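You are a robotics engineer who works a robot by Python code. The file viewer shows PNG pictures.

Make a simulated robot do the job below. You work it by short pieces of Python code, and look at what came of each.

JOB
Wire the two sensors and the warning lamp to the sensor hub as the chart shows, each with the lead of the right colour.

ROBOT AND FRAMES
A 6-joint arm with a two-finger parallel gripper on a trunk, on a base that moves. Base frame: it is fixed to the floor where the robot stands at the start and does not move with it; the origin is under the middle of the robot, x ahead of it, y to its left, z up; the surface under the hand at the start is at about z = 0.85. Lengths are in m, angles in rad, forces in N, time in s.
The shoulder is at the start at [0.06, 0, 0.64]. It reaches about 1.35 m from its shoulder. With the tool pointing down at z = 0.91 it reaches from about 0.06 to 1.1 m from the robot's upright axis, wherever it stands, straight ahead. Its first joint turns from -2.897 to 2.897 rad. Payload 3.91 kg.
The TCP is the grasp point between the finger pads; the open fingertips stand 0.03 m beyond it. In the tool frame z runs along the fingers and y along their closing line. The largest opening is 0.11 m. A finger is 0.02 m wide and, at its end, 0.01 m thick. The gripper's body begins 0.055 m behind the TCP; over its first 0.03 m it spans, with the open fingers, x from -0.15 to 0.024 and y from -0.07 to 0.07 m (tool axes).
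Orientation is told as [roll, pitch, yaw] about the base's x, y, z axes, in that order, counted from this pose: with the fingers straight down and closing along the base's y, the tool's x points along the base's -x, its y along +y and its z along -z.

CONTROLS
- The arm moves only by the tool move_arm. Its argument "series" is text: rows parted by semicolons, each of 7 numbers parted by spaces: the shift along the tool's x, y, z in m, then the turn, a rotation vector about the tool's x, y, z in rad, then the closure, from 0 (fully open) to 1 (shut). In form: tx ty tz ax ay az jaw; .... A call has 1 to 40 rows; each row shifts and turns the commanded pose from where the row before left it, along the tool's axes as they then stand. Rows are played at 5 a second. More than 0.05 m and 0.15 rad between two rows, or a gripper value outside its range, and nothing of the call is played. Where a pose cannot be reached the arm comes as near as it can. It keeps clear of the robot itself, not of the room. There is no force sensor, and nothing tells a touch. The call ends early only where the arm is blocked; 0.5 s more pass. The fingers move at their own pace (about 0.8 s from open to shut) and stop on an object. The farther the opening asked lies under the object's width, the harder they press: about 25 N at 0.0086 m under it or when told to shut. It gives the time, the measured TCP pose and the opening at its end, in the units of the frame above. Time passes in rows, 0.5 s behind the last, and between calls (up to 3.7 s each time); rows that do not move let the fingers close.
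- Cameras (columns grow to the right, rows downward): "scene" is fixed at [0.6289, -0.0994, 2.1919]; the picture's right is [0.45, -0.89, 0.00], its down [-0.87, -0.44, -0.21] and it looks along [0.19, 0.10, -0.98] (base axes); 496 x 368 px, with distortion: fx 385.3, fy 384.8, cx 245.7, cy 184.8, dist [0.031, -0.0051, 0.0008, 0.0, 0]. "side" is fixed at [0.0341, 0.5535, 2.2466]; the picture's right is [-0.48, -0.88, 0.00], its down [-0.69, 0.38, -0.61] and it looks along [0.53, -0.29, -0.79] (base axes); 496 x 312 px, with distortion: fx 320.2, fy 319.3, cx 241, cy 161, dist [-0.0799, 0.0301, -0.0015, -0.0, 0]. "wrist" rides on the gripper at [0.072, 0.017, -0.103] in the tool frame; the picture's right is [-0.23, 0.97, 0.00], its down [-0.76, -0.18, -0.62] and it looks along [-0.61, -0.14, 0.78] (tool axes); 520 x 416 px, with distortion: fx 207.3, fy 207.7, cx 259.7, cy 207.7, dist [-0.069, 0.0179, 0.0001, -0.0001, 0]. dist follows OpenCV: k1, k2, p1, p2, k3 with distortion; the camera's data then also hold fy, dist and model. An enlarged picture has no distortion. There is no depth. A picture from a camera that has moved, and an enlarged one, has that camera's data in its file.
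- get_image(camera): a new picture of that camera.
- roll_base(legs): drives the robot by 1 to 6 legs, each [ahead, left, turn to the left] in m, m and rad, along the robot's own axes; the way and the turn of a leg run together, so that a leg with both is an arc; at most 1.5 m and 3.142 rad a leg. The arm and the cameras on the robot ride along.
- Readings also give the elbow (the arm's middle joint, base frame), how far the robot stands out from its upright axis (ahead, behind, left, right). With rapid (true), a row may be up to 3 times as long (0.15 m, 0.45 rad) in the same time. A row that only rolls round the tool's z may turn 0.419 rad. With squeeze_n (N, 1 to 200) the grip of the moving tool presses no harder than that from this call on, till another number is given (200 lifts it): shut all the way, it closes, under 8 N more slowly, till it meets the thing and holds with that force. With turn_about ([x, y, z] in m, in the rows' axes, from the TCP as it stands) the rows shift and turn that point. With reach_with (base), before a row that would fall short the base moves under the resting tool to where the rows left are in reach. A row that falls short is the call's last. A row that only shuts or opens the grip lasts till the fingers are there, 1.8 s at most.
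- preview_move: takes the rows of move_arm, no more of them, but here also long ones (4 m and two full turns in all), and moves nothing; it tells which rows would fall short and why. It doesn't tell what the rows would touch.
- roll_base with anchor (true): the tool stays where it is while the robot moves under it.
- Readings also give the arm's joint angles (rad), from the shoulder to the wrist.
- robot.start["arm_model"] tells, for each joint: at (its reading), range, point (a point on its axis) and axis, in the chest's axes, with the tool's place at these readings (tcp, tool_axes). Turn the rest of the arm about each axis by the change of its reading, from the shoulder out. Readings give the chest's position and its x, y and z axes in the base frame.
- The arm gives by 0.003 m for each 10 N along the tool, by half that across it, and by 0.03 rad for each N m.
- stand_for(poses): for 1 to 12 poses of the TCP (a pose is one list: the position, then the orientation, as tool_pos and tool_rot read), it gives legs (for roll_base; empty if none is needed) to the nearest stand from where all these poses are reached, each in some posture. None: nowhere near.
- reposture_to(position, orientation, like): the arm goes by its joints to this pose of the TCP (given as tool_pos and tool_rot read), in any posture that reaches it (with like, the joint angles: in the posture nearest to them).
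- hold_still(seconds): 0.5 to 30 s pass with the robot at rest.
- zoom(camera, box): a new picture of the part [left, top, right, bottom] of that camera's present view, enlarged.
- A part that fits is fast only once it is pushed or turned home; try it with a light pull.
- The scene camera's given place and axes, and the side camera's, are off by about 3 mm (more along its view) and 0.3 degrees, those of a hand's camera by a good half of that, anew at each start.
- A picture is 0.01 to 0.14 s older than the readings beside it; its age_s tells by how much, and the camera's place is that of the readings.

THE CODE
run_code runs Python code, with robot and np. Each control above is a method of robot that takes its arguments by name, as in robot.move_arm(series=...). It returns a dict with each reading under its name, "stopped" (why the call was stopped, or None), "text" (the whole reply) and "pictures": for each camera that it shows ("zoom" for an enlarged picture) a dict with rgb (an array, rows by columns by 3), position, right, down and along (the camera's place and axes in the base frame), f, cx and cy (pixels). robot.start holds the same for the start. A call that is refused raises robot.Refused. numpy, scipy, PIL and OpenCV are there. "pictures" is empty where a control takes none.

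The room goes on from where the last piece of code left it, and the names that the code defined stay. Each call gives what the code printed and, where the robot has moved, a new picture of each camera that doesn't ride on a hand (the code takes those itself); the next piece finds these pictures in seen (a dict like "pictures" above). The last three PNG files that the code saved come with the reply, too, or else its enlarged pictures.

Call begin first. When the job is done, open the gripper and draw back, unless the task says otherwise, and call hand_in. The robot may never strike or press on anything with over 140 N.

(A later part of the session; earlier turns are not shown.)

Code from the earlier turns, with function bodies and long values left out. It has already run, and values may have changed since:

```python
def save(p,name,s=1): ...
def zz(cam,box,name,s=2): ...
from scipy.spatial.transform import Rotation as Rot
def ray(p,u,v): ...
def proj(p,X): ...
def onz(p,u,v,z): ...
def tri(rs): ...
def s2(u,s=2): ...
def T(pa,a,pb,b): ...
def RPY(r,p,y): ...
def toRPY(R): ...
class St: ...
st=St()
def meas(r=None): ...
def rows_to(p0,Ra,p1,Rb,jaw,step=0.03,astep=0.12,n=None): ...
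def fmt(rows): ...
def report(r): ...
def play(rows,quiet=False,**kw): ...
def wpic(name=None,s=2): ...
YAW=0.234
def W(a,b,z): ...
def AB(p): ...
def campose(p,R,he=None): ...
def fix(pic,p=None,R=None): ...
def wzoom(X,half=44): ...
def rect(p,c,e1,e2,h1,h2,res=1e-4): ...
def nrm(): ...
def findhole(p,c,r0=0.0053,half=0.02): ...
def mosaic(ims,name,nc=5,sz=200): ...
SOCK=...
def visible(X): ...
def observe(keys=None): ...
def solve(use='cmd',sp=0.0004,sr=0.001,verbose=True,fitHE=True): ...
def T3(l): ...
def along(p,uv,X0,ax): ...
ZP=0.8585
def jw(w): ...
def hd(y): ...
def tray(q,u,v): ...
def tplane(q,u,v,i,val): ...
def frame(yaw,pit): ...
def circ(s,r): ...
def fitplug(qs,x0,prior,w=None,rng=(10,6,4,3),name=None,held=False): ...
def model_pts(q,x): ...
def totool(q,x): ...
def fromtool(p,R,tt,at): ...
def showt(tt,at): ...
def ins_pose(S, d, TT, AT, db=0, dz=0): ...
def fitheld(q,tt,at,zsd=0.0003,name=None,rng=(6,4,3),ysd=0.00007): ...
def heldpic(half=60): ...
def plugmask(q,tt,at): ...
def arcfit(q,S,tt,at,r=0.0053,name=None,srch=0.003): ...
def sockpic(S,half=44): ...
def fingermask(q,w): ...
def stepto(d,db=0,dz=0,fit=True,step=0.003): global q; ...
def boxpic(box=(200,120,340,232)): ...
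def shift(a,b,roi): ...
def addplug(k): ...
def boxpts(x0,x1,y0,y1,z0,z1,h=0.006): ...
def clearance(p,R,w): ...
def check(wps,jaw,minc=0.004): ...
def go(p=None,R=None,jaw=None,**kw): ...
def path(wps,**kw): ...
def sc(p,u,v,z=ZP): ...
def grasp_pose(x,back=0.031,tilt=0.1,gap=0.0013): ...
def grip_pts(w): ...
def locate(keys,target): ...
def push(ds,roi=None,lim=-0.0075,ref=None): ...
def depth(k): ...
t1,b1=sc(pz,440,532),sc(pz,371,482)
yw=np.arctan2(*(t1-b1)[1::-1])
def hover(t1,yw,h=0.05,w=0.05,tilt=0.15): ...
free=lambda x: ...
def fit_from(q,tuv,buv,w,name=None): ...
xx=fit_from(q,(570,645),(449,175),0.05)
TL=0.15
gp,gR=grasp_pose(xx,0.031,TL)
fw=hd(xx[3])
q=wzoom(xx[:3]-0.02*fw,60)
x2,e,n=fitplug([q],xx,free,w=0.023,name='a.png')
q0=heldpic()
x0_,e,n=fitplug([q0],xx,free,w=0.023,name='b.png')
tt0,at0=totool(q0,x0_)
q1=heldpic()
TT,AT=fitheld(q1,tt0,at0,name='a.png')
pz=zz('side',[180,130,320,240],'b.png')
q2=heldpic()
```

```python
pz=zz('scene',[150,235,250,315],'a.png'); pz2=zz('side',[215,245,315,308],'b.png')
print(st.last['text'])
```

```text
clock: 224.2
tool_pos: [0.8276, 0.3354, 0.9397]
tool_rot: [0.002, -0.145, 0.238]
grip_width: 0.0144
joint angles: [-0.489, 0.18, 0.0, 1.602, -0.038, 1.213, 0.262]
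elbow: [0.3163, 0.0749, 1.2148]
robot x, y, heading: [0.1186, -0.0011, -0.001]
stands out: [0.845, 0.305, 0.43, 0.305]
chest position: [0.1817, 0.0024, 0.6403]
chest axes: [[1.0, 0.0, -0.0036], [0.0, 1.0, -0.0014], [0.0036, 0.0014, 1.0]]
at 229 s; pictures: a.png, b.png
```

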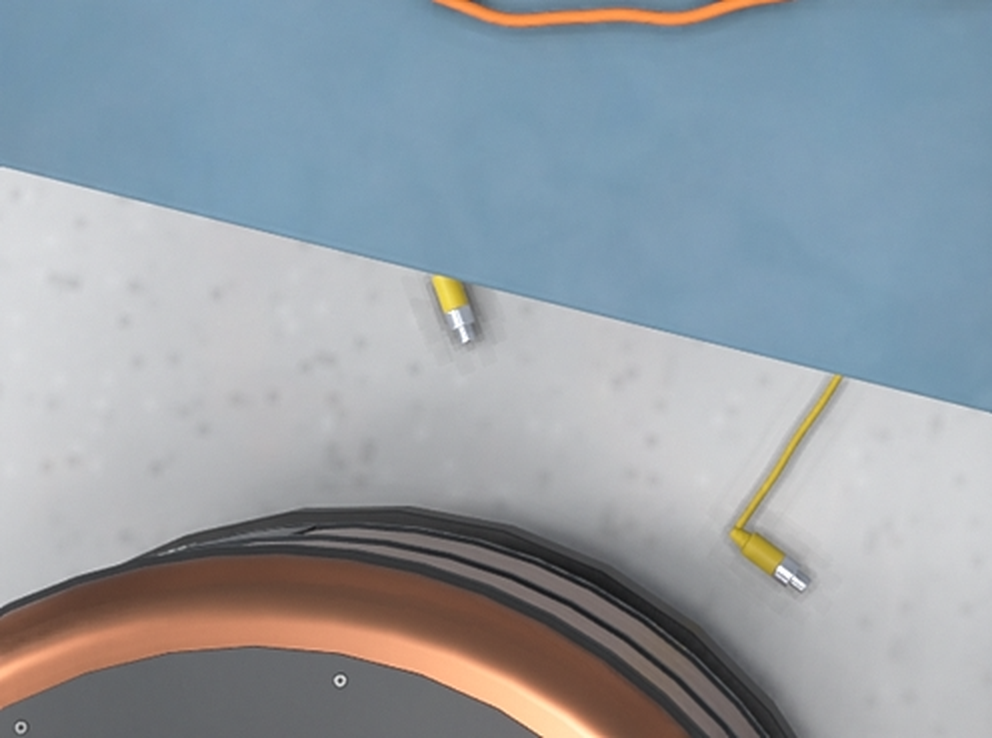

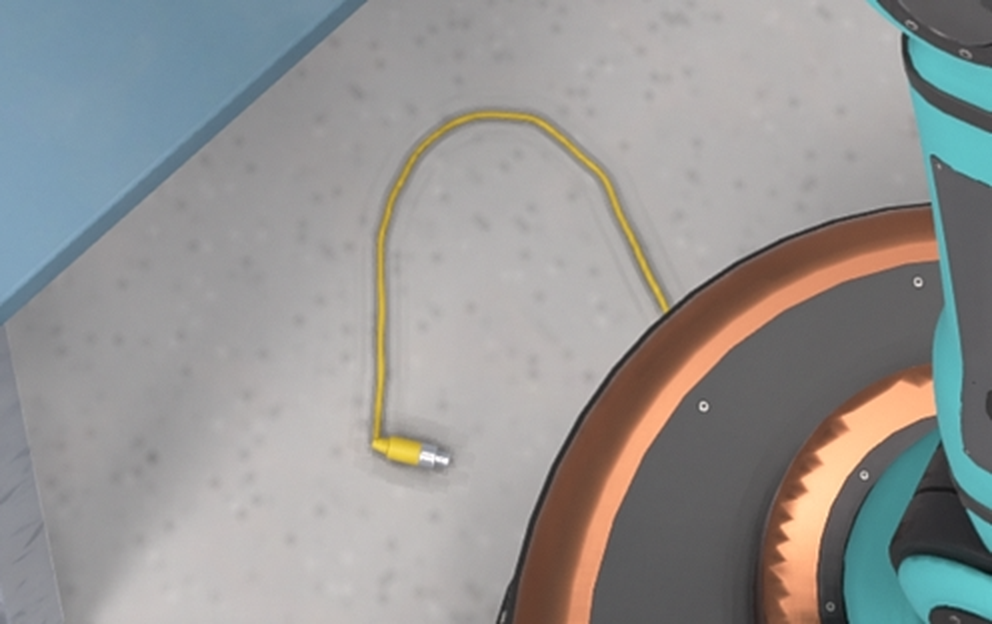

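```python
S=SOCK['light'].copy(); p_,R_=ins_pose(S,-0.015,TT,AT,db=0.011); go(p_,R_,step=0.01); st.last=robot.hold_still(seconds=0.5); report(st.last)
D,ims=locate(['light','p1'],'light')
q=sockpic(S); X,im=arcfit(q,S,TT,AT); save(q,'b.png',2)
mosaic(ims+[im],'a.png',3,330)
```

```text
t 230.9 pos [0.8698 0.3584 0.9253] rot [0.002, -0.145, 0.238] w 0.0144 err mm [-1.7 -2.3 -0.5] aerr [ 0.0021 -0.0003  0.0063] stopped None
t 231.6 pos [0.8699 0.3583 0.9251] rot [0.002, -0.145, 0.238] w 0.0144 err mm [-1.6 -2.4 -0.7] aerr [ 0.0021 -0.0003  0.0063] stopped None
   light [0.9807 0.1383 0.9034] r 5.33 res 0.06
   p1 [ 0.9803 -0.062   0.9032] r 5.32 res 0.07
-> light [0.9815 0.1382 0.9027] [0.0, 0.0]
hole [0.9807 0.1383 0.9034] n 90 rfree 5.33 tip-hole mm [-15.     9.75  -2.05]
at 232 s; pictures: scene, side, b.png, a.png
```

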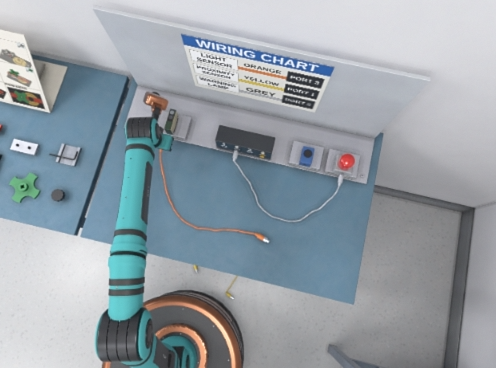

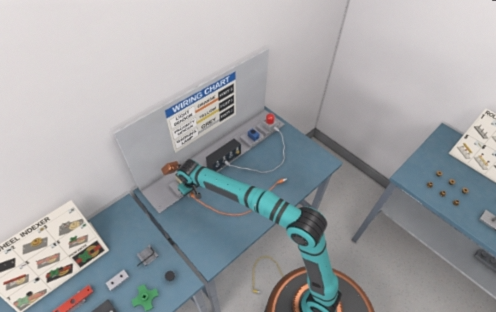

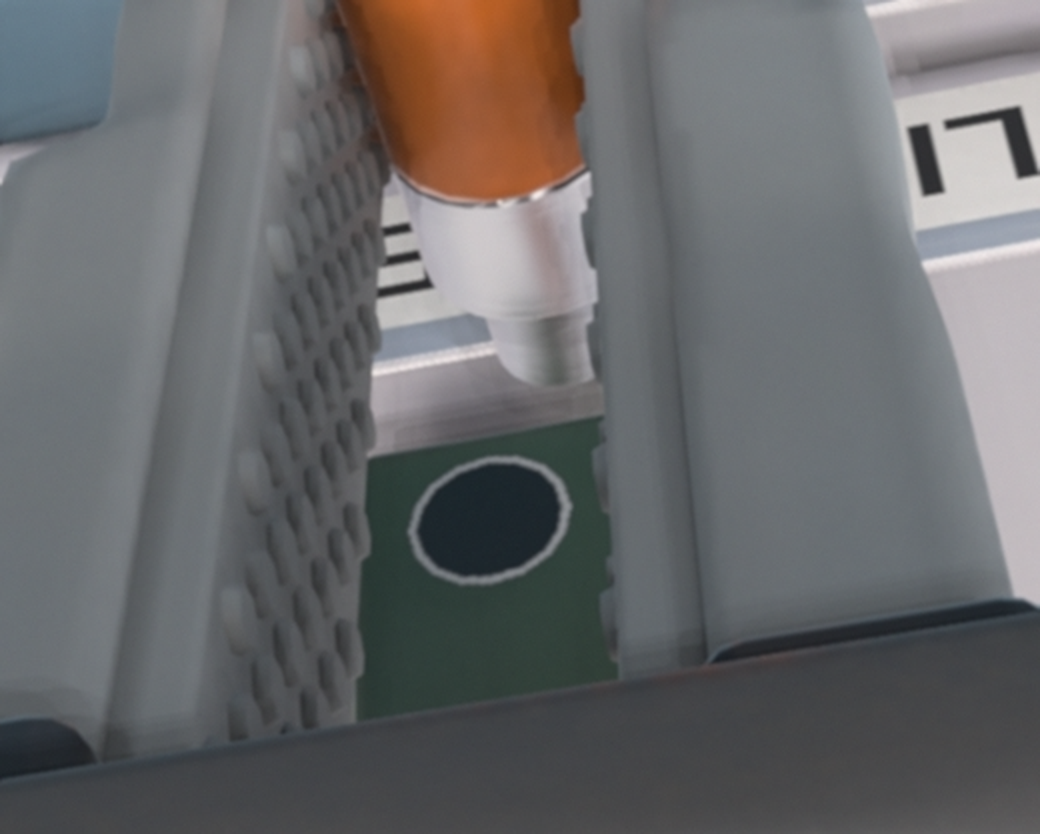

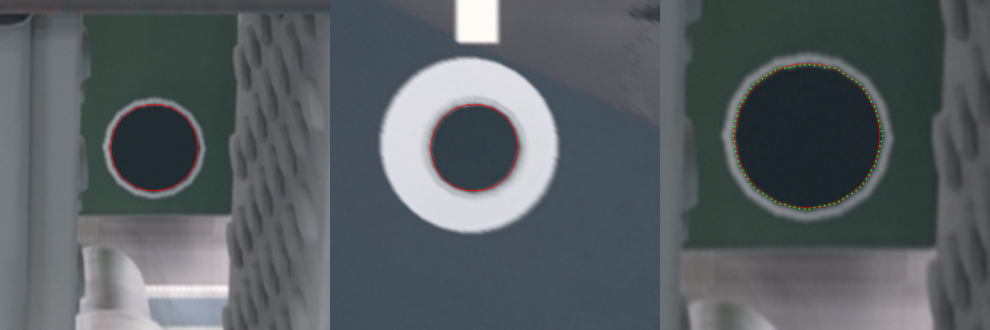

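```python
S=W(0.9819,0.1382,0.9023); ims=[]
X=stepto(-0.008,step=0.006); S[:]=X; X=stepto(-0.004); S[:]=0.5*(S+X); X=stepto(-0.002)
mosaic(ims,'a.png',3,330)
if np.abs(AB(X-S)).max()<0.0007:
    raw,b=push([0,0.002,0.004,0.006],lim=-0.0052); mosaic(raw,'b.png',2,520); save(b,'c.png',2)
```

```text
d -8.0 meas-cmd [-2.3  0.4 -1.9] [0.002, -0.145, 0.238] 0.0144
hole [0.9819 0.1376 0.9034] n 32 rfree 5.23 tip-hole mm [-8.    0.58 -1.12]
d -4.0 meas-cmd [-3.  -1.5 -1.7] [0.002, -0.145, 0.238] 0.0144
hole [0.9819 0.1384 0.9029] n 17 rfree 5.48 tip-hole mm [-4.   -0.77  0.53]
d -2.0 meas-cmd [-2.6 -4.  -1. ] [0.002, -0.145, 0.238] 0.0144
hole [0.9819 0.1388 0.903 ] n 14 rfree 5.85 tip-hole mm [-2.   -0.8   0.17]
at 235 s; pictures: scene, side, a.png
```

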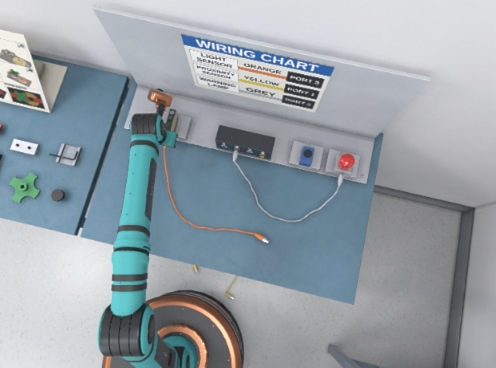

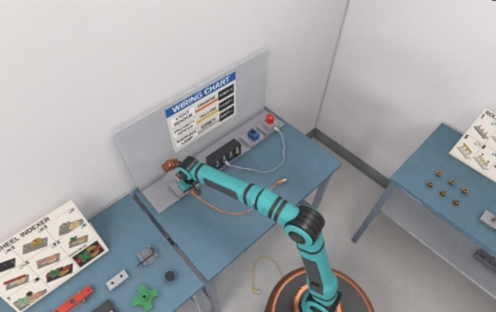

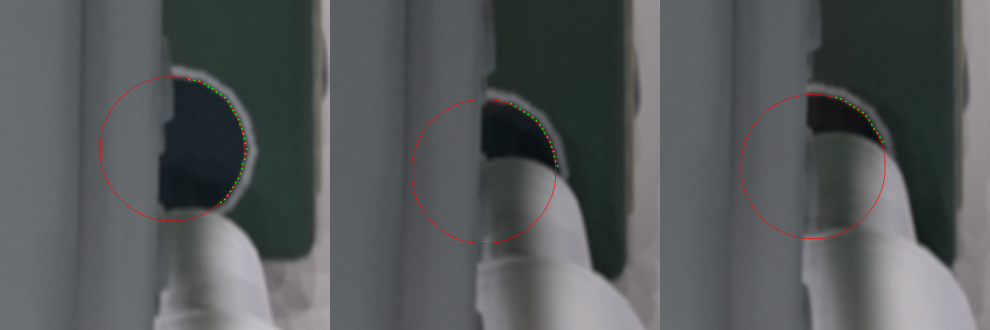

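```python
S=W(0.9819,0.1391,0.9029); ims=[]
X=stepto(-0.002); X=stepto(-0.0005)
mosaic(ims,'a.png',2,330)
```

```text
d -2.0 meas-cmd [-1.6 -2.3 -1.5] [0.002, -0.145, 0.238] 0.0144
hole [0.9819 0.1381 0.9031] n 26 rfree 5.33 tip-hole mm [-2.    0.96 -0.21]
d -0.5 meas-cmd [-2.2 -1.7 -1.6] [0.002, -0.145, 0.238] 0.0144
hole [0.9819 0.1385 0.9029] n 25 rfree 5.61 tip-hole mm [-0.5   0.64 -0.03]
at 238 s; pictures: scene, side, a.png
```

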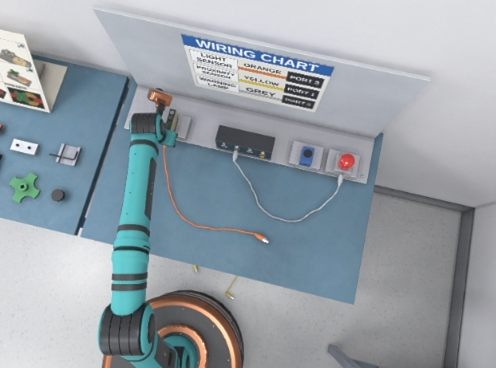

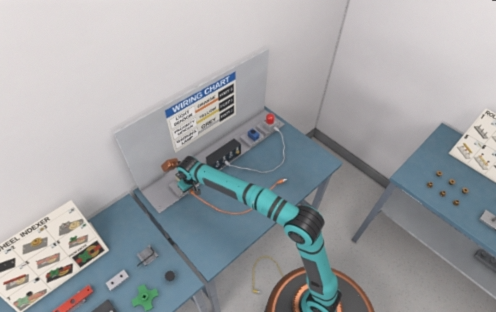

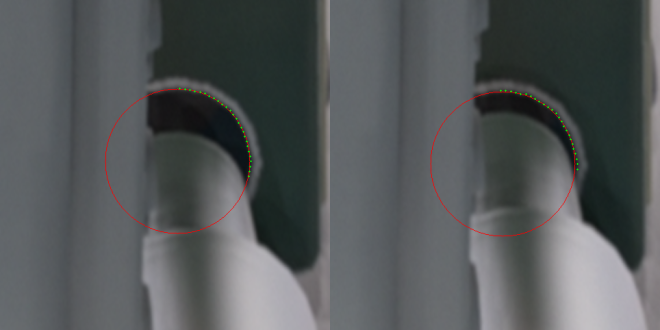

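```python
S=W(0.9819,0.1389,0.9029)
raw,b=push([0.0015,0.004,0.006,0.008],roi=(340,160,440,205),lim=-0.006); mosaic(raw,'b.png',2,520); save(b,'c.png',2)
```

```text
d 1.5 meas-cmd [-2.4 -1.9 -0.3] [0.002, -0.145, 0.238] 0.0144
d 4.0 meas-cmd [-2.6 -1.3 -2.4] [0.003, -0.142, 0.236] 0.0144
     shift [1.47, -3.04, 0.99]
d 6.0 meas-cmd [-3.4 -2.9 -2.4] [-0.002, -0.136, 0.235] 0.0144
     shift [-0.05, -3.92, 1.0]
d 8.0 meas-cmd [-3.3 -4.1 -2. ] [-0.002, -0.134, 0.235] 0.0144
     shift [-0.28, -5.07, 0.99]
at 242 s; pictures: scene, side, b.png, c.png
```

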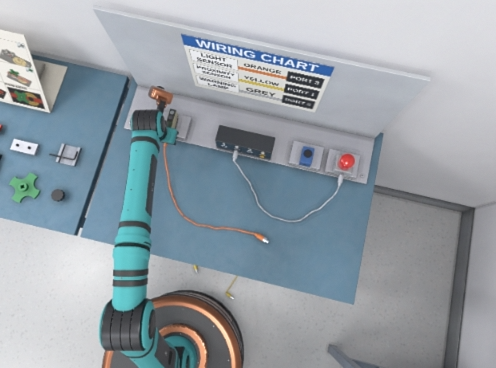

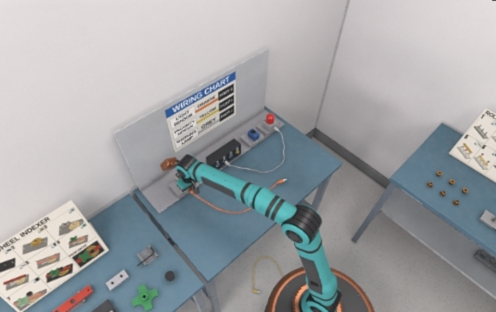

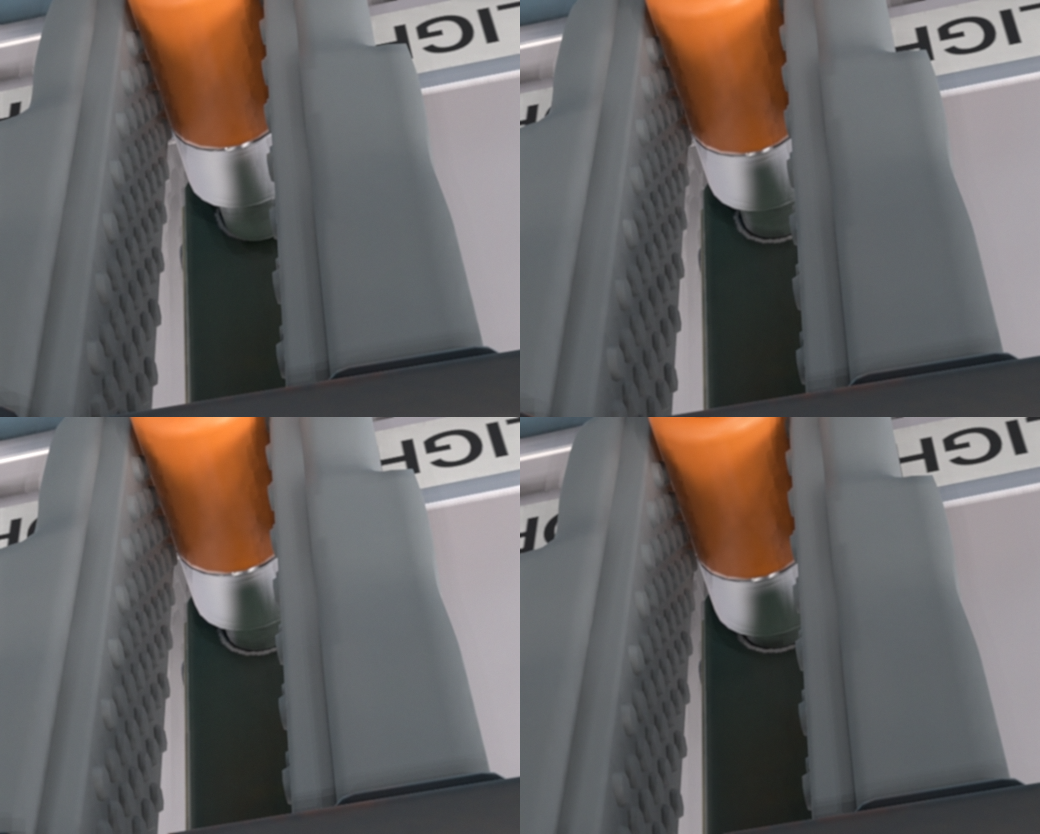

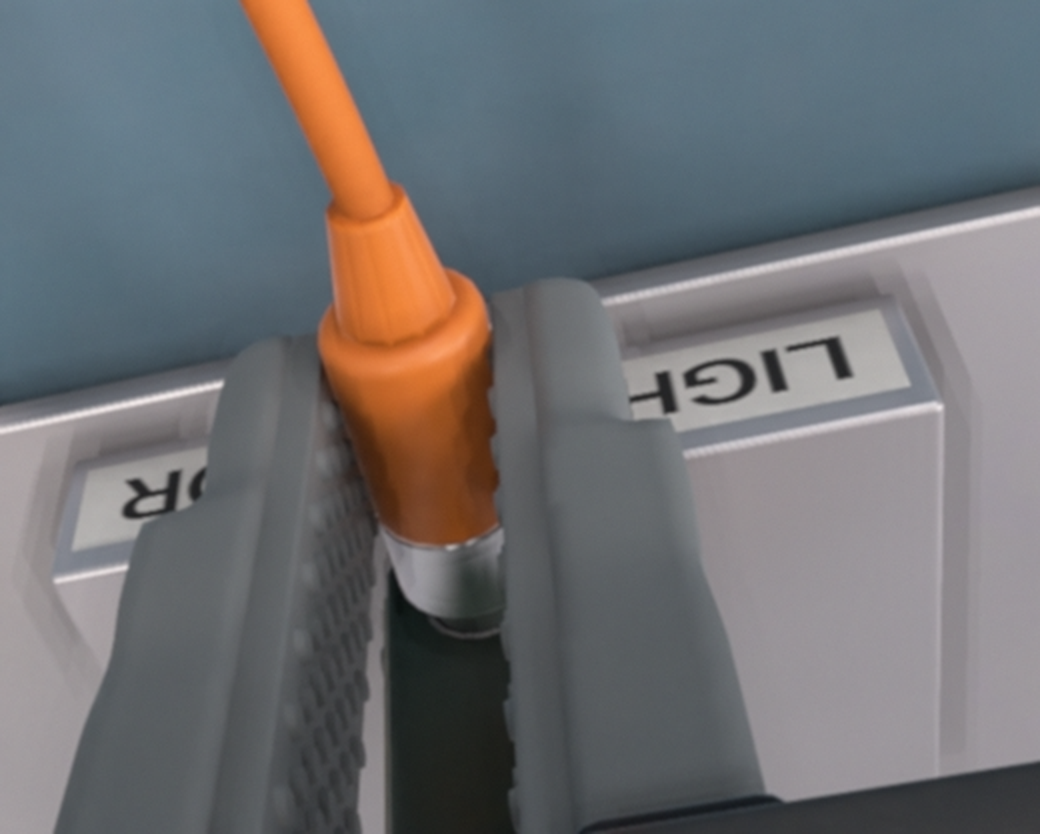

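```python
raw,b=push([0.008,0.0105,0.0125,0.0145,0.016,0.017,0.011,0.0092,0.0155,0.0168,0.011],roi=(345,160,440,200),lim=-0.0095); save(b,'c.png',2)
```

```text
d 8.0 meas-cmd [-3.2 -4.1 -2. ] [-0.002, -0.134, 0.235] 0.0144
d 10.5 meas-cmd [-5.5 -1.7 -1.9] [-0.002, -0.131, 0.236] 0.0144
     shift [-0.3, -3.48, 0.98]
d 12.5 meas-cmd [-4.2 -3.3 -2.9] [-0.001, -0.133, 0.236] 0.0144
     shift [-0.6, -9.1, 0.99]
d 14.5 meas-cmd [-3.9 -2.6 -2.3] [-0.002, -0.131, 0.234] 0.0144
     shift [-0.26, -4.33, 0.99]
d 16.0 meas-cmd [-5.2 -2.5 -2.2] [-0.002, -0.128, 0.238] 0.0144
     shift [0.11, 0.21, 0.99]
Traceback (most recent call last):
  File "code43", line 6, in push
    stepto(d,fit=False); raw.append(q['rgb'])
    ~~~~~~^^^^^^^^^^^^^
  File "code22", line 7, in stepto
    p_,R_=ins_pose(S,d,TT,AT,db=db,dz=dz); go(p_,R_,step=step,quiet=True); st.last=robot.hold_still(seconds=0.5)
                                           ~~^^^^^^^^^^^^^^^^^^^^^^^^^^^^
  File "code29", line 36, in go
    check([(p_,R_)],st.jaw if jaw is None else jaw); return _go(p,R,jaw,**kw)
    ~~~~~^^^^^^^^^^^^^^^^^^^^^^^^^^^^^^^^^^^^^^^^^^
  File "code29", line 30, in check
    if bad: raise RuntimeError('clearance %s'%bad)
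            ^^^^^^^^^^^^^^^^^^^^^^^^^^^^^^^^^^^^^^
RuntimeError: clearance {'fing/light': np.float64(1.2)}
at 247 s; pictures: scene, side, 532_zoom.png, 535_zoom.png, 536_zoom.png
```

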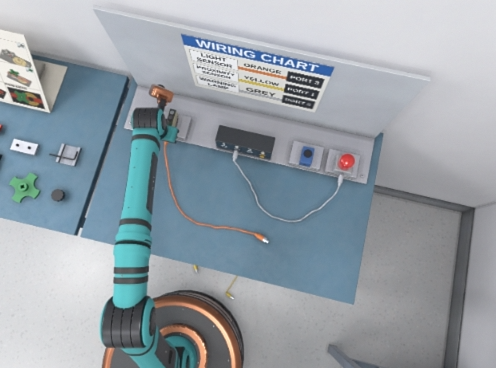

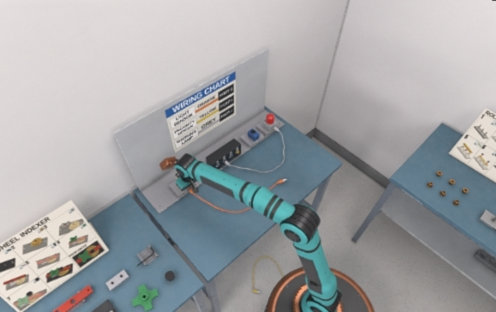

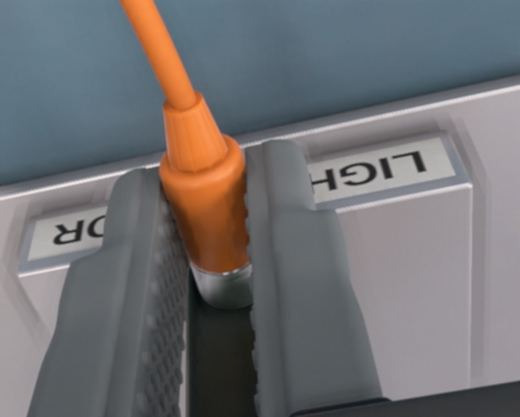

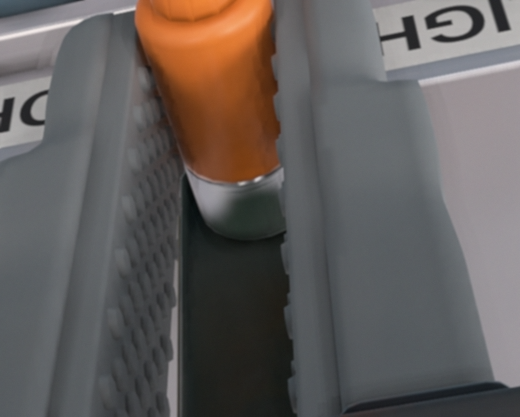

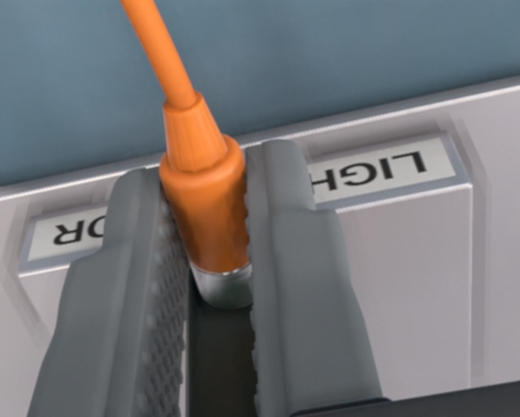

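```python
raw,b=push([0.016,0.0115,0.0095,0.016,0.0115],roi=(345,160,440,200),lim=-0.0095)
go(jaw=jw(0.03),n=3); go(st.p+W(-0.006,0,0.055),step=0.01); addplug('light'); st.last=robot.hold_still(seconds=0.5)
q=wzoom(W(0.96,0.138,0.9012),55); save(q,'a.png',2)
pz=zz('scene',[140,130,320,264],'b.png')
```

```text
d 16.0 meas-cmd [-5.1 -2.5 -2.2] [-0.002, -0.128, 0.238] 0.0144
d 11.5 meas-cmd [-1.  -2.6 -2.5] [-0.003, -0.139, 0.238] 0.0144
     shift [-0.12, -1.04, 1.0]
d 9.5 meas-cmd [ 0.8 -2.7 -2.7] [0.001, -0.147, 0.238] 0.0144
     shift [-0.07, -0.75, 0.99]
d 16.0 meas-cmd [-5.3 -2.6 -2.2] [-0.002, -0.132, 0.236] 0.0144
     shift [0.33, 1.44, 0.98]
d 11.5 meas-cmd [-1.  -2.7 -2.5] [-0.002, -0.138, 0.238] 0.0144
     shift [-0.11, -0.74, 0.99]
t 252.7 pos [0.8991 0.3553 0.926 ] rot [0.0, -0.145, 0.237] w 0.0301 err mm [-1.4 -2.9 -1.4] aerr [ 0.0002 -0.0008  0.005 ] stopped None
t 254.6 pos [0.8921 0.3552 0.9812] rot [0.0, -0.145, 0.237] w 0.0301 err mm [-2.6 -1.6 -1.2] aerr [ 0.0002 -0.0008  0.005 ] stopped None
at 255 s; pictures: scene, side, a.png, b.png
```

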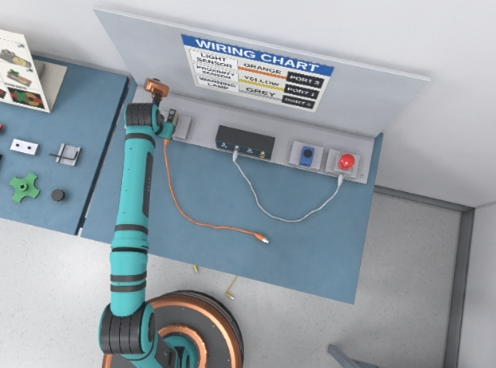

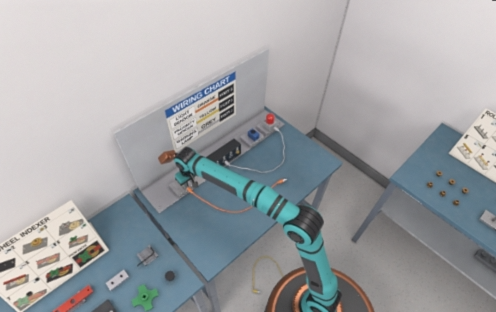

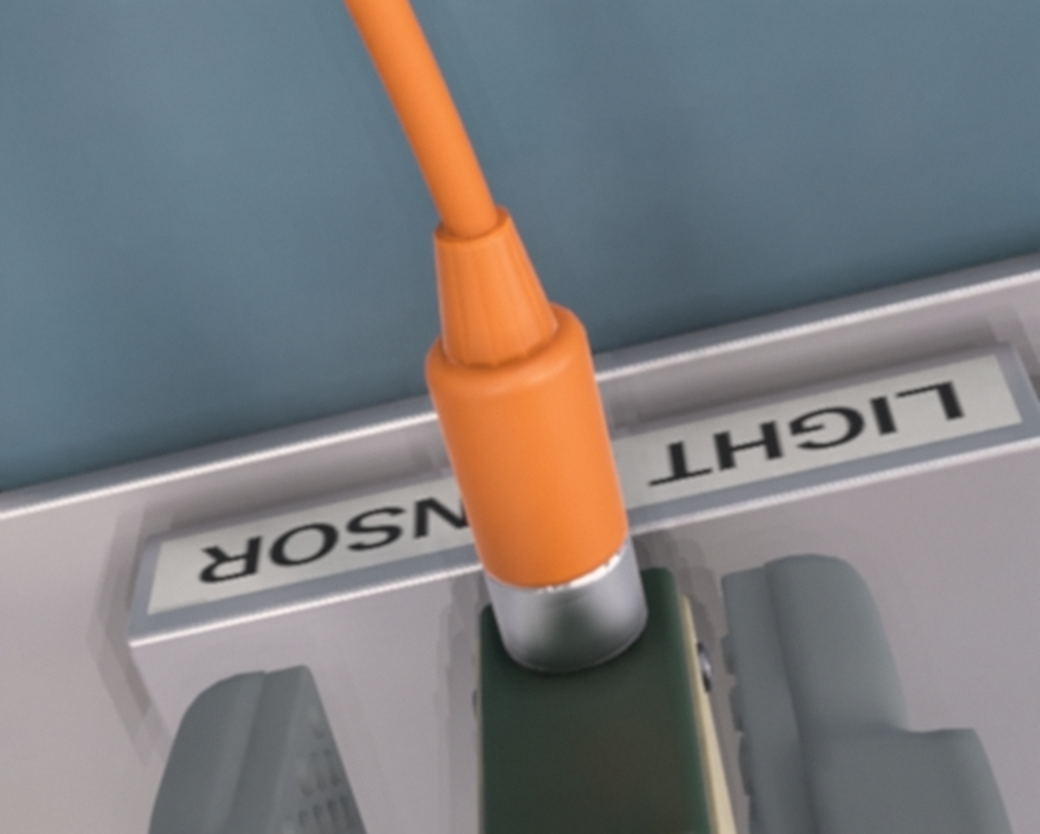

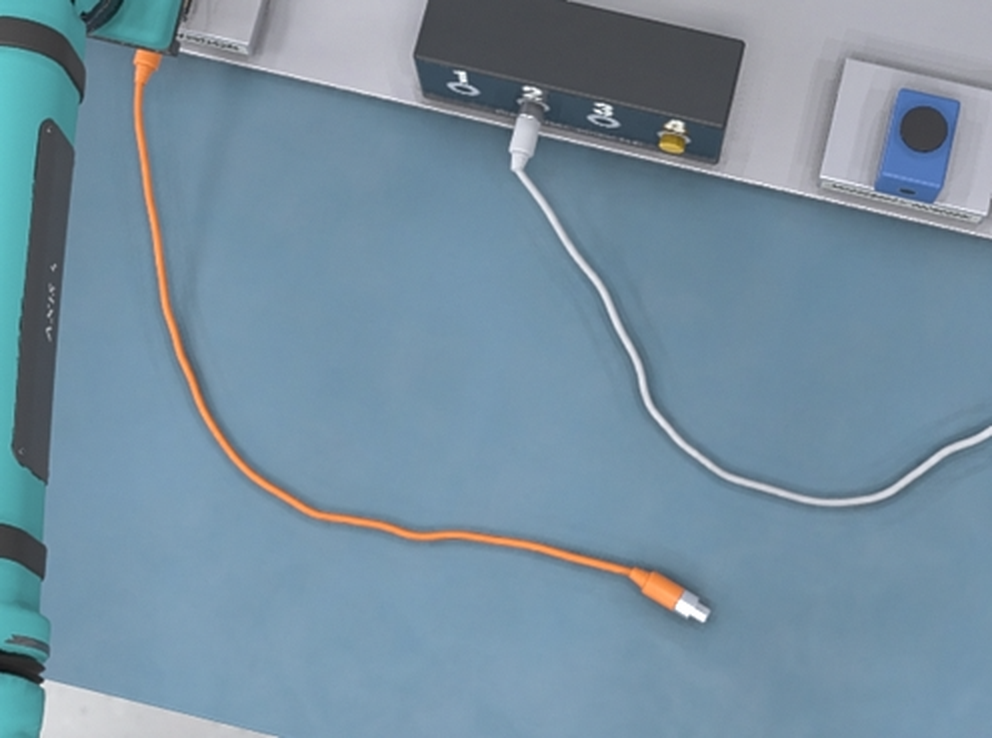

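```python
t1,b1=sc(pz,708,617),sc(pz,634,573); yw=np.arctan2(*(t1-b1)[1::-1]); print(AB(t1),AB(b1),yw-YAW)
path([(W(0.86,0.05,1.0),RPY(0,-0.15,YAW-0.2)),(W(0.76,-0.18,0.98),RPY(0,-0.15,YAW-1.4))])
q=hover(t1,yw)
def autofit(q,t1,yw,w,name=None):
    # colour blob of the plug body gives the start
    x,e,n=fitplug([q],[*t1[:2],ZP,yw,-0.02],free,w=w,name=name,rng=(24,16,10,6,4,3)); print('plug',AB(x[:3]),x[3]-YAW,x[4],round(e,2),n); return x
xx=autofit(q,t1,yw,0.05,'a.png')
```

```text
[ 0.696  -0.2919  0.8585] [ 0.7117 -0.2408  0.8585] -1.8701899056550766
t 258.7 pos [ 0.7792 -0.0038  0.9789] rot [0.002, -0.144, -1.166] w 0.0301 err mm [-1.8 -4.9 -1.1] aerr [0.0063 0.0005 0.0003] stopped None
t 260.4 pos [ 0.7447 -0.0915  0.9302] rot [-0.003, -0.152, -1.634] w 0.0509 err mm [-2.3 -3.5 -2.8] aerr [-0.0018  0.0031  0.0017] stopped None
plug [ 0.6972 -0.2894  0.8593] -1.8798792116359977 -0.010645219892051706 0.48 174
at 261 s; pictures: scene, side, a.png
```

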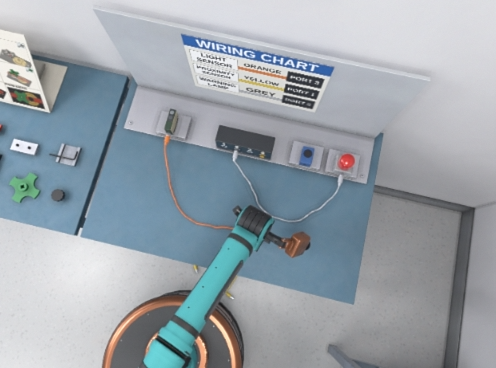

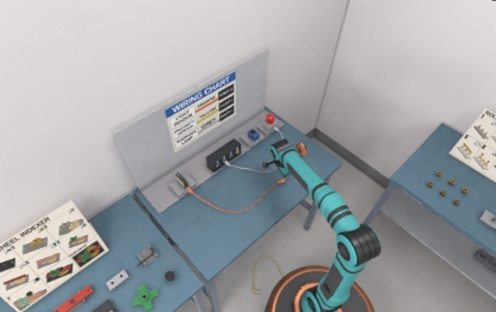

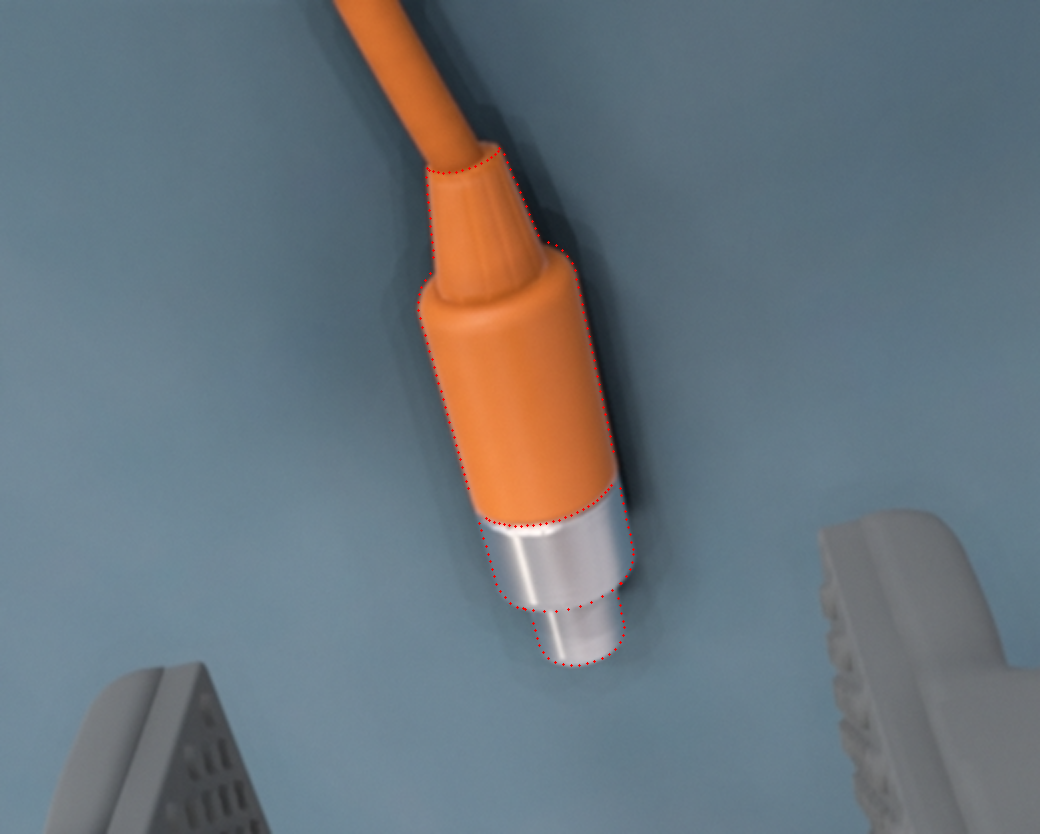

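```python
def resync(n=6):
    E=[];A=[]
    p0=st.p.copy()
    for i in range(n):
        go(p0+np.array([(1,1,1),(-1,-1,1),(1,-1,0),(-1,1,0),(0,0,2),(0,0,0)][i%6])*0.004,quiet=True); st.last=robot.hold_still(seconds=0.5); p,R=meas(); E.append(p-st.p); A.append(Rot.from_matrix(R@st.R.T).as_rotvec())
    E=np.array(E); print('offset',E.mean(0)*1e3,'sd',E.std(0)*1e3,'ang',np.mean(A,0)); st.p=st.p+E.mean(0)-np.array([0,-0.0006,-0.0003])
resync()
def pick(xx,tl=0.15,w=0.03,back=0.032):
    gp,gR=grasp_pose(xx,back,tl)
    go(gp+[0,0,0.012],gR,jaw=jw(w),step=0.012); st.last=robot.hold_still(seconds=0.5)
    q=wzoom(xx[:3]-0.03*hd(xx[3]),60); x2=autofit(q,xx[:3],xx[3],w)
    gp,gR=grasp_pose(x2,back,tl); gp=gp+gR@np.array([0,0.00065,0])
    go(gp,gR,step=0.004); st.last=robot.hold_still(seconds=0.5)
    q0=heldpic(); x0_,e,n=fitplug([q0],x2,free,w=w); tt0,at0=totool(q0,x0_); print(showt(tt0,at0),x0_[4],e,n)
    go(jaw=jw(0.019),quiet=True); go(jaw=1.0,quiet=True); st.last=robot.hold_still(seconds=0.5); report(st.last)
    return fitheld(heldpic(),tt0,at0,name='a.png')
TT,AT=pick(xx)
```

```text
offset [-1.5868 -3.2738 -1.3408] sd [0.5088 0.4819 0.5814] ang [-0.0004  0.0038  0.0018]
t 268.8 pos [ 0.7504 -0.0851  0.8949] rot [-0.004, -0.153, -1.643] w 0.0303 err mm [ 2.4 -0.7 -0.1] aerr [-0.0027  0.0042  0.0023] stopped None
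plug [ 0.6945 -0.2916  0.8578] -1.8816263853213397 -0.00805153183725392 0.48 175
t 270.6 pos [ 0.7461 -0.0878  0.883 ] rot [-0.006, -0.154, -1.643] w 0.0303 err mm [-0.4 -0.8  0. ] aerr [-0.0035  0.0062  0.0037] stopped None
tip [-31.28  -0.53  29.4 ] mm axis [-0.9884 -0.0006  0.1517] graspz 24.60 -0.0022535870832787073 0.5216895607740261 186
t 272.7 pos [ 0.7479 -0.0878  0.8826] rot [0.0, -0.149, -1.642] w 0.0141 err mm [ 1.4 -0.8 -0.4] aerr [ 0.001  -0.0001  0.0056] stopped None
held tip [-32.15  -0.7   29.22] mm axis [-0.9897  0.0019  0.1431] graspz 24.58 0.51 92
at 273 s; pictures: scene, side, a.png
```

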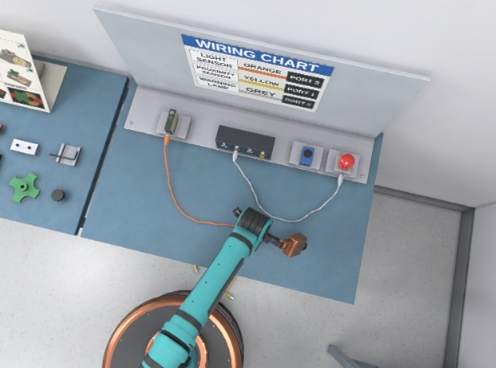

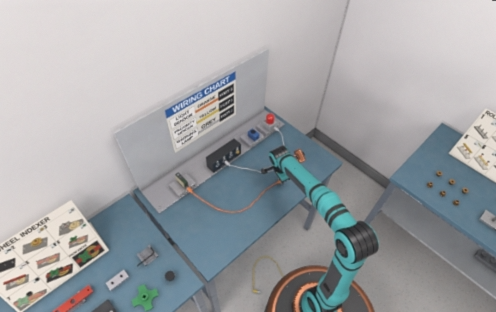

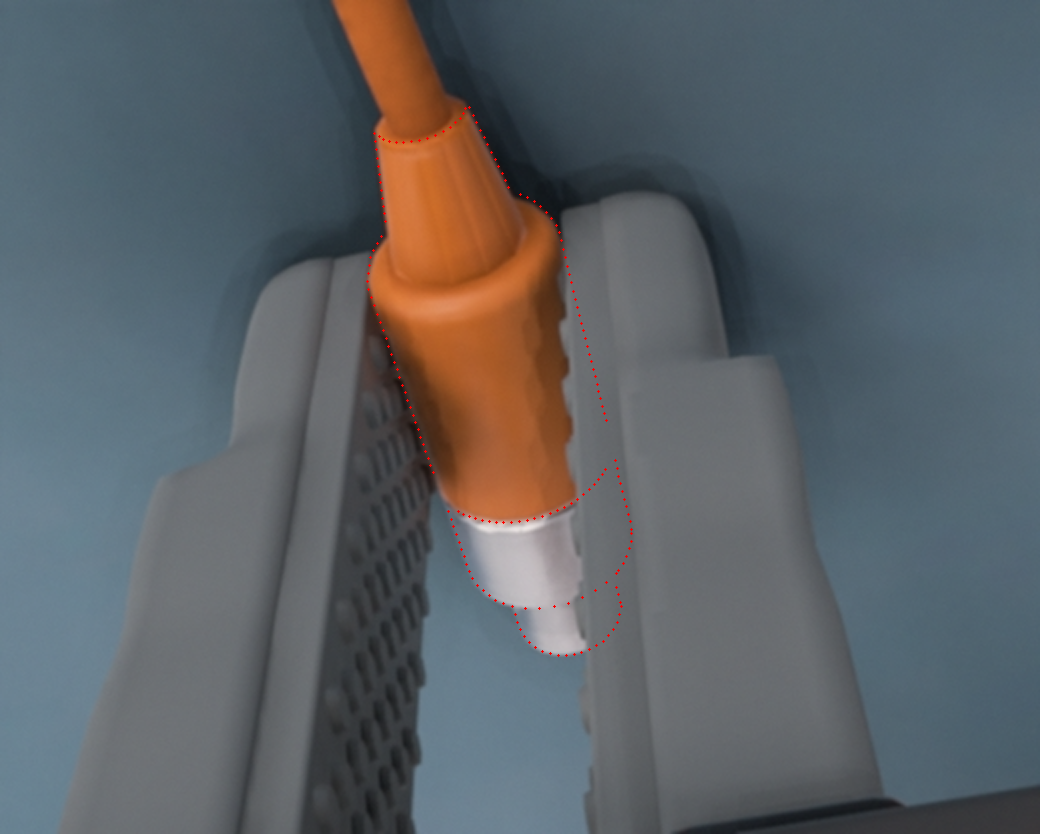

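```python
go(st.p+[0,0,0.05],step=0.012)
S=SOCK['p3'].copy(); p_,R_=ins_pose(S,-0.015,TT,AT,db=0.010)
path([(W(0.79,-0.22,0.96),RPY(0,-0.15,YAW-1.1)),(W(0.88,-0.17,0.965),RPY(0,-0.15,YAW-0.3)),(p_+W(-0.005,-0.006,0.03),R_),(p_,R_)],step=0.012,astep=0.08)
st.last=robot.hold_still(seconds=0.6); report(st.last)
D,ims=locate(['p3','p1','prox'],'p3')
q=sockpic(S); X,im=arcfit(q,S,TT,AT)
mosaic(ims+[im],'a.png',4,250); wpic('b.png'); fitheld(heldpic(),TT,AT)
```

```text
t 274.2 pos [ 0.7472 -0.0876  0.9333] rot [0.0, -0.149, -1.642] w 0.0141 err mm [ 0.7 -0.6  0.3] aerr [ 0.001  -0.0001  0.0056] stopped None
t 280.1 pos [0.9381 0.0736 0.9239] rot [-0.002, -0.141, 0.234] w 0.0141 err mm [ 0.3  0.2 -1.5] aerr [-0.0025  0.0021  0.0017] stopped None
t 280.7 pos [0.9381 0.0736 0.9241] rot [-0.002, -0.141, 0.234] w 0.0141 err mm [ 0.3  0.2 -1.3] aerr [-0.0025  0.0021  0.0017] stopped None
   p3 [ 0.9803 -0.1571  0.902 ] r 5.38 res 0.06
   p1 [ 0.9803 -0.0654  0.9023] r 5.35 res 0.06
   prox [ 0.9796 -0.3542  0.9017] r 5.31 res 0.08
-> p3 [ 0.9808 -0.1573  0.901 ] [0.0004, 0.0006, 0.001]
hole [ 0.9803 -0.1571  0.9019] n 90 rfree 5.37 tip-hole mm [-15.    10.28  -0.81]
held tip [-32.4   -0.67  29.51] mm axis [-0.989  -0.0009  0.1482] graspz 24.65 0.62 91
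at 281 s; pictures: scene, side, a.png, b.png
```

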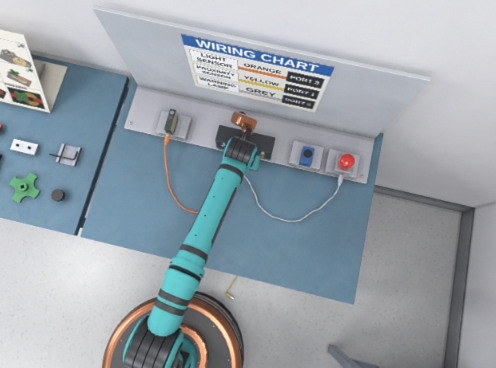

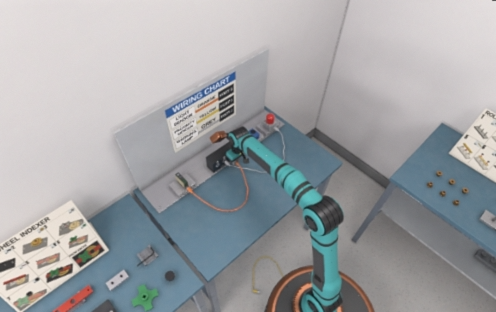

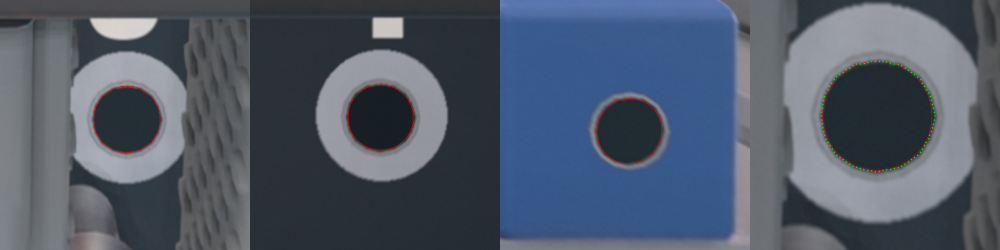

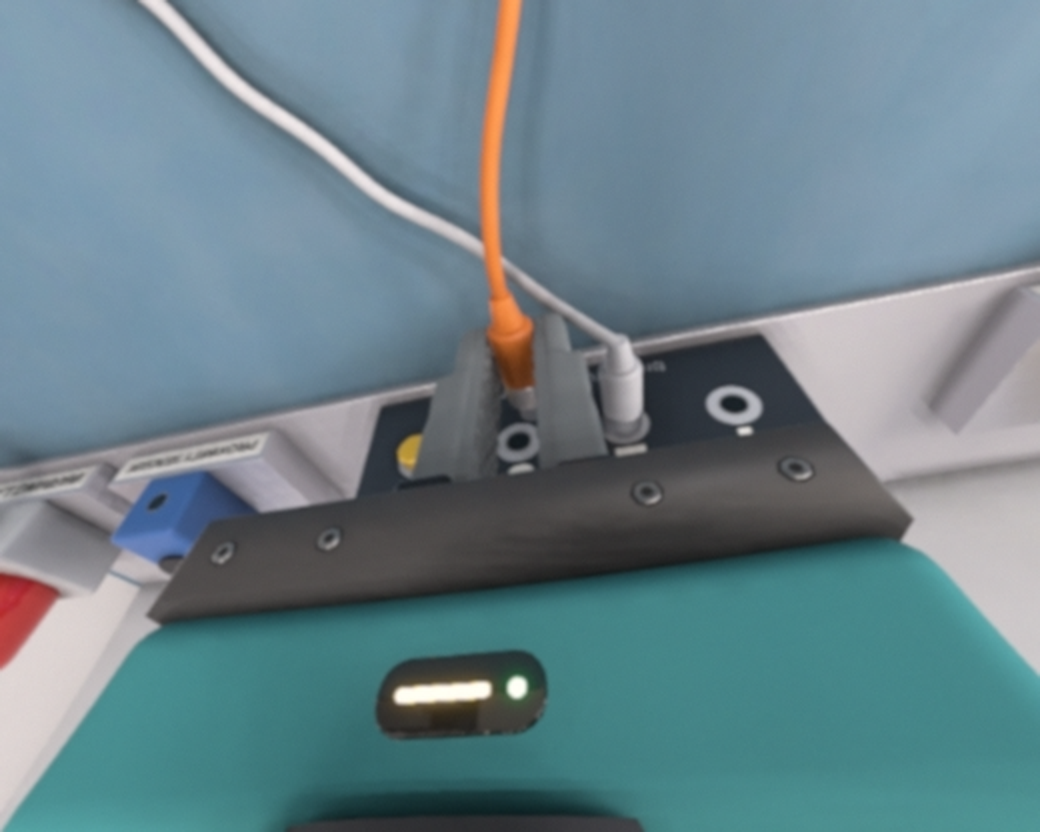

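```python
TT=np.array([-0.0323,-0.0007,0.0294]); S=W(0.9810,-0.1571,0.9013); ims=[]
X=stepto(-0.008,step=0.006); S[:]=0.5*(S+X); X=stepto(-0.004); S[:]=0.5*(S+X); X=stepto(-0.002); S[:]=0.5*(S+X); X=stepto(-0.0005)
mosaic(ims,'a.png',4,260)
```

```text
d -8.0 meas-cmd [-0.  -0.3 -1.3] [-0.002, -0.141, 0.234] 0.0141
hole [ 0.981  -0.1574  0.9021] n 29 rfree 5.27 tip-hole mm [-8.    0.31 -0.84]
d -4.0 meas-cmd [0.8 1.  0.2] [-0.002, -0.141, 0.234] 0.0141
hole [ 0.981  -0.1573  0.9009] n 19 rfree 5.45 tip-hole mm [-4.   -0.    0.79]
d -2.0 meas-cmd [ 0.7 -0.3 -0.4] [-0.002, -0.141, 0.234] 0.0141
hole [ 0.981  -0.1575  0.9009] n 20 rfree 5.54 tip-hole mm [-2.    0.27  0.42]
d -0.5 meas-cmd [-0.5  1.  -0.4] [-0.002, -0.141, 0.234] 0.0141
hole [ 0.981  -0.1576  0.9016] n 20 rfree 5.54 tip-hole mm [-0.5   0.19 -0.46]
at 285 s; pictures: scene, side, a.png
```

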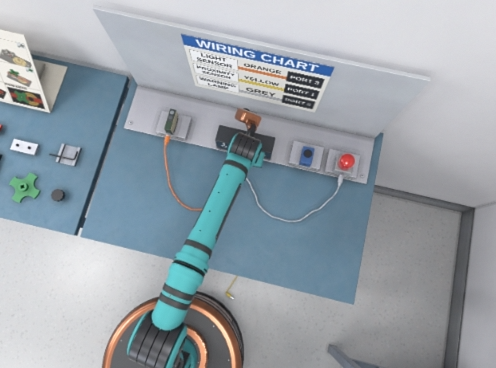

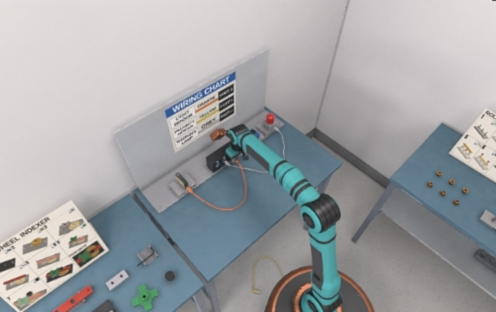

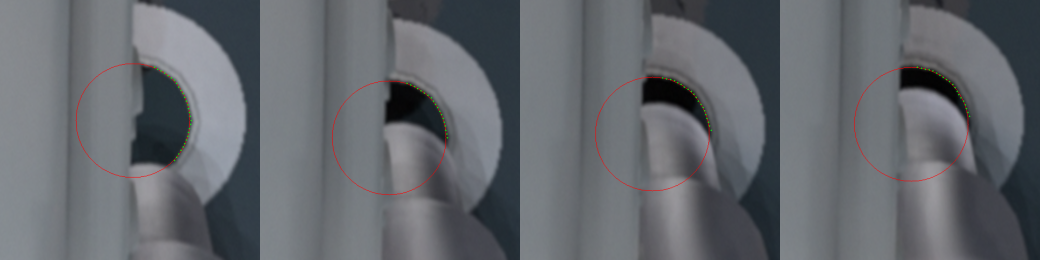

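```python
def push2(ds,k,lim=-0.008):
    raw=[];dp=[]
    for d in ds:
        stepto(d,fit=False); raw.append(q['rgb']); v=depth(k); dp.append(v[0]); print('     depth',float(v[0]),float(v[1]))
        if d-v[0]*1e-3>0.0068 or AB(meas()[0]-st.p)[0]<lim: print('limit'); break
    return raw,dp
raw,dp=push2([0.002,0.004,0.007,0.010,0.0125,0.0145,0.016],'p1')
mosaic(raw[-4:],'a.png',2,520)
```

```text
d 2.0 meas-cmd [ 0.2  0.7 -0.6] [-0.002, -0.139, 0.236] 0.0141
     depth 0.76 0.07
d 4.0 meas-cmd [-0.3  1.1 -1.4] [0.0, -0.137, 0.24] 0.014
     depth 2.0 0.07
d 7.0 meas-cmd [-1.4  0.7 -1.1] [0.0, -0.132, 0.237] 0.014
     depth 4.27 0.08
d 10.0 meas-cmd [-2.4  1.  -0.8] [0.0, -0.131, 0.237] 0.014
     depth 5.96 0.08
d 12.5 meas-cmd [-2.   1.8 -0.3] [0.0, -0.132, 0.237] 0.014
     depth 9.29 0.08
d 14.5 meas-cmd [-3.3  0.6 -0.5] [0.0, -0.131, 0.237] 0.014
     depth 9.98 0.08
d 16.0 meas-cmd [-4.8  0.6 -0.3] [-0.001, -0.128, 0.238] 0.014
     depth 10.12 0.09
at 293 s; pictures: scene, side, a.png
```

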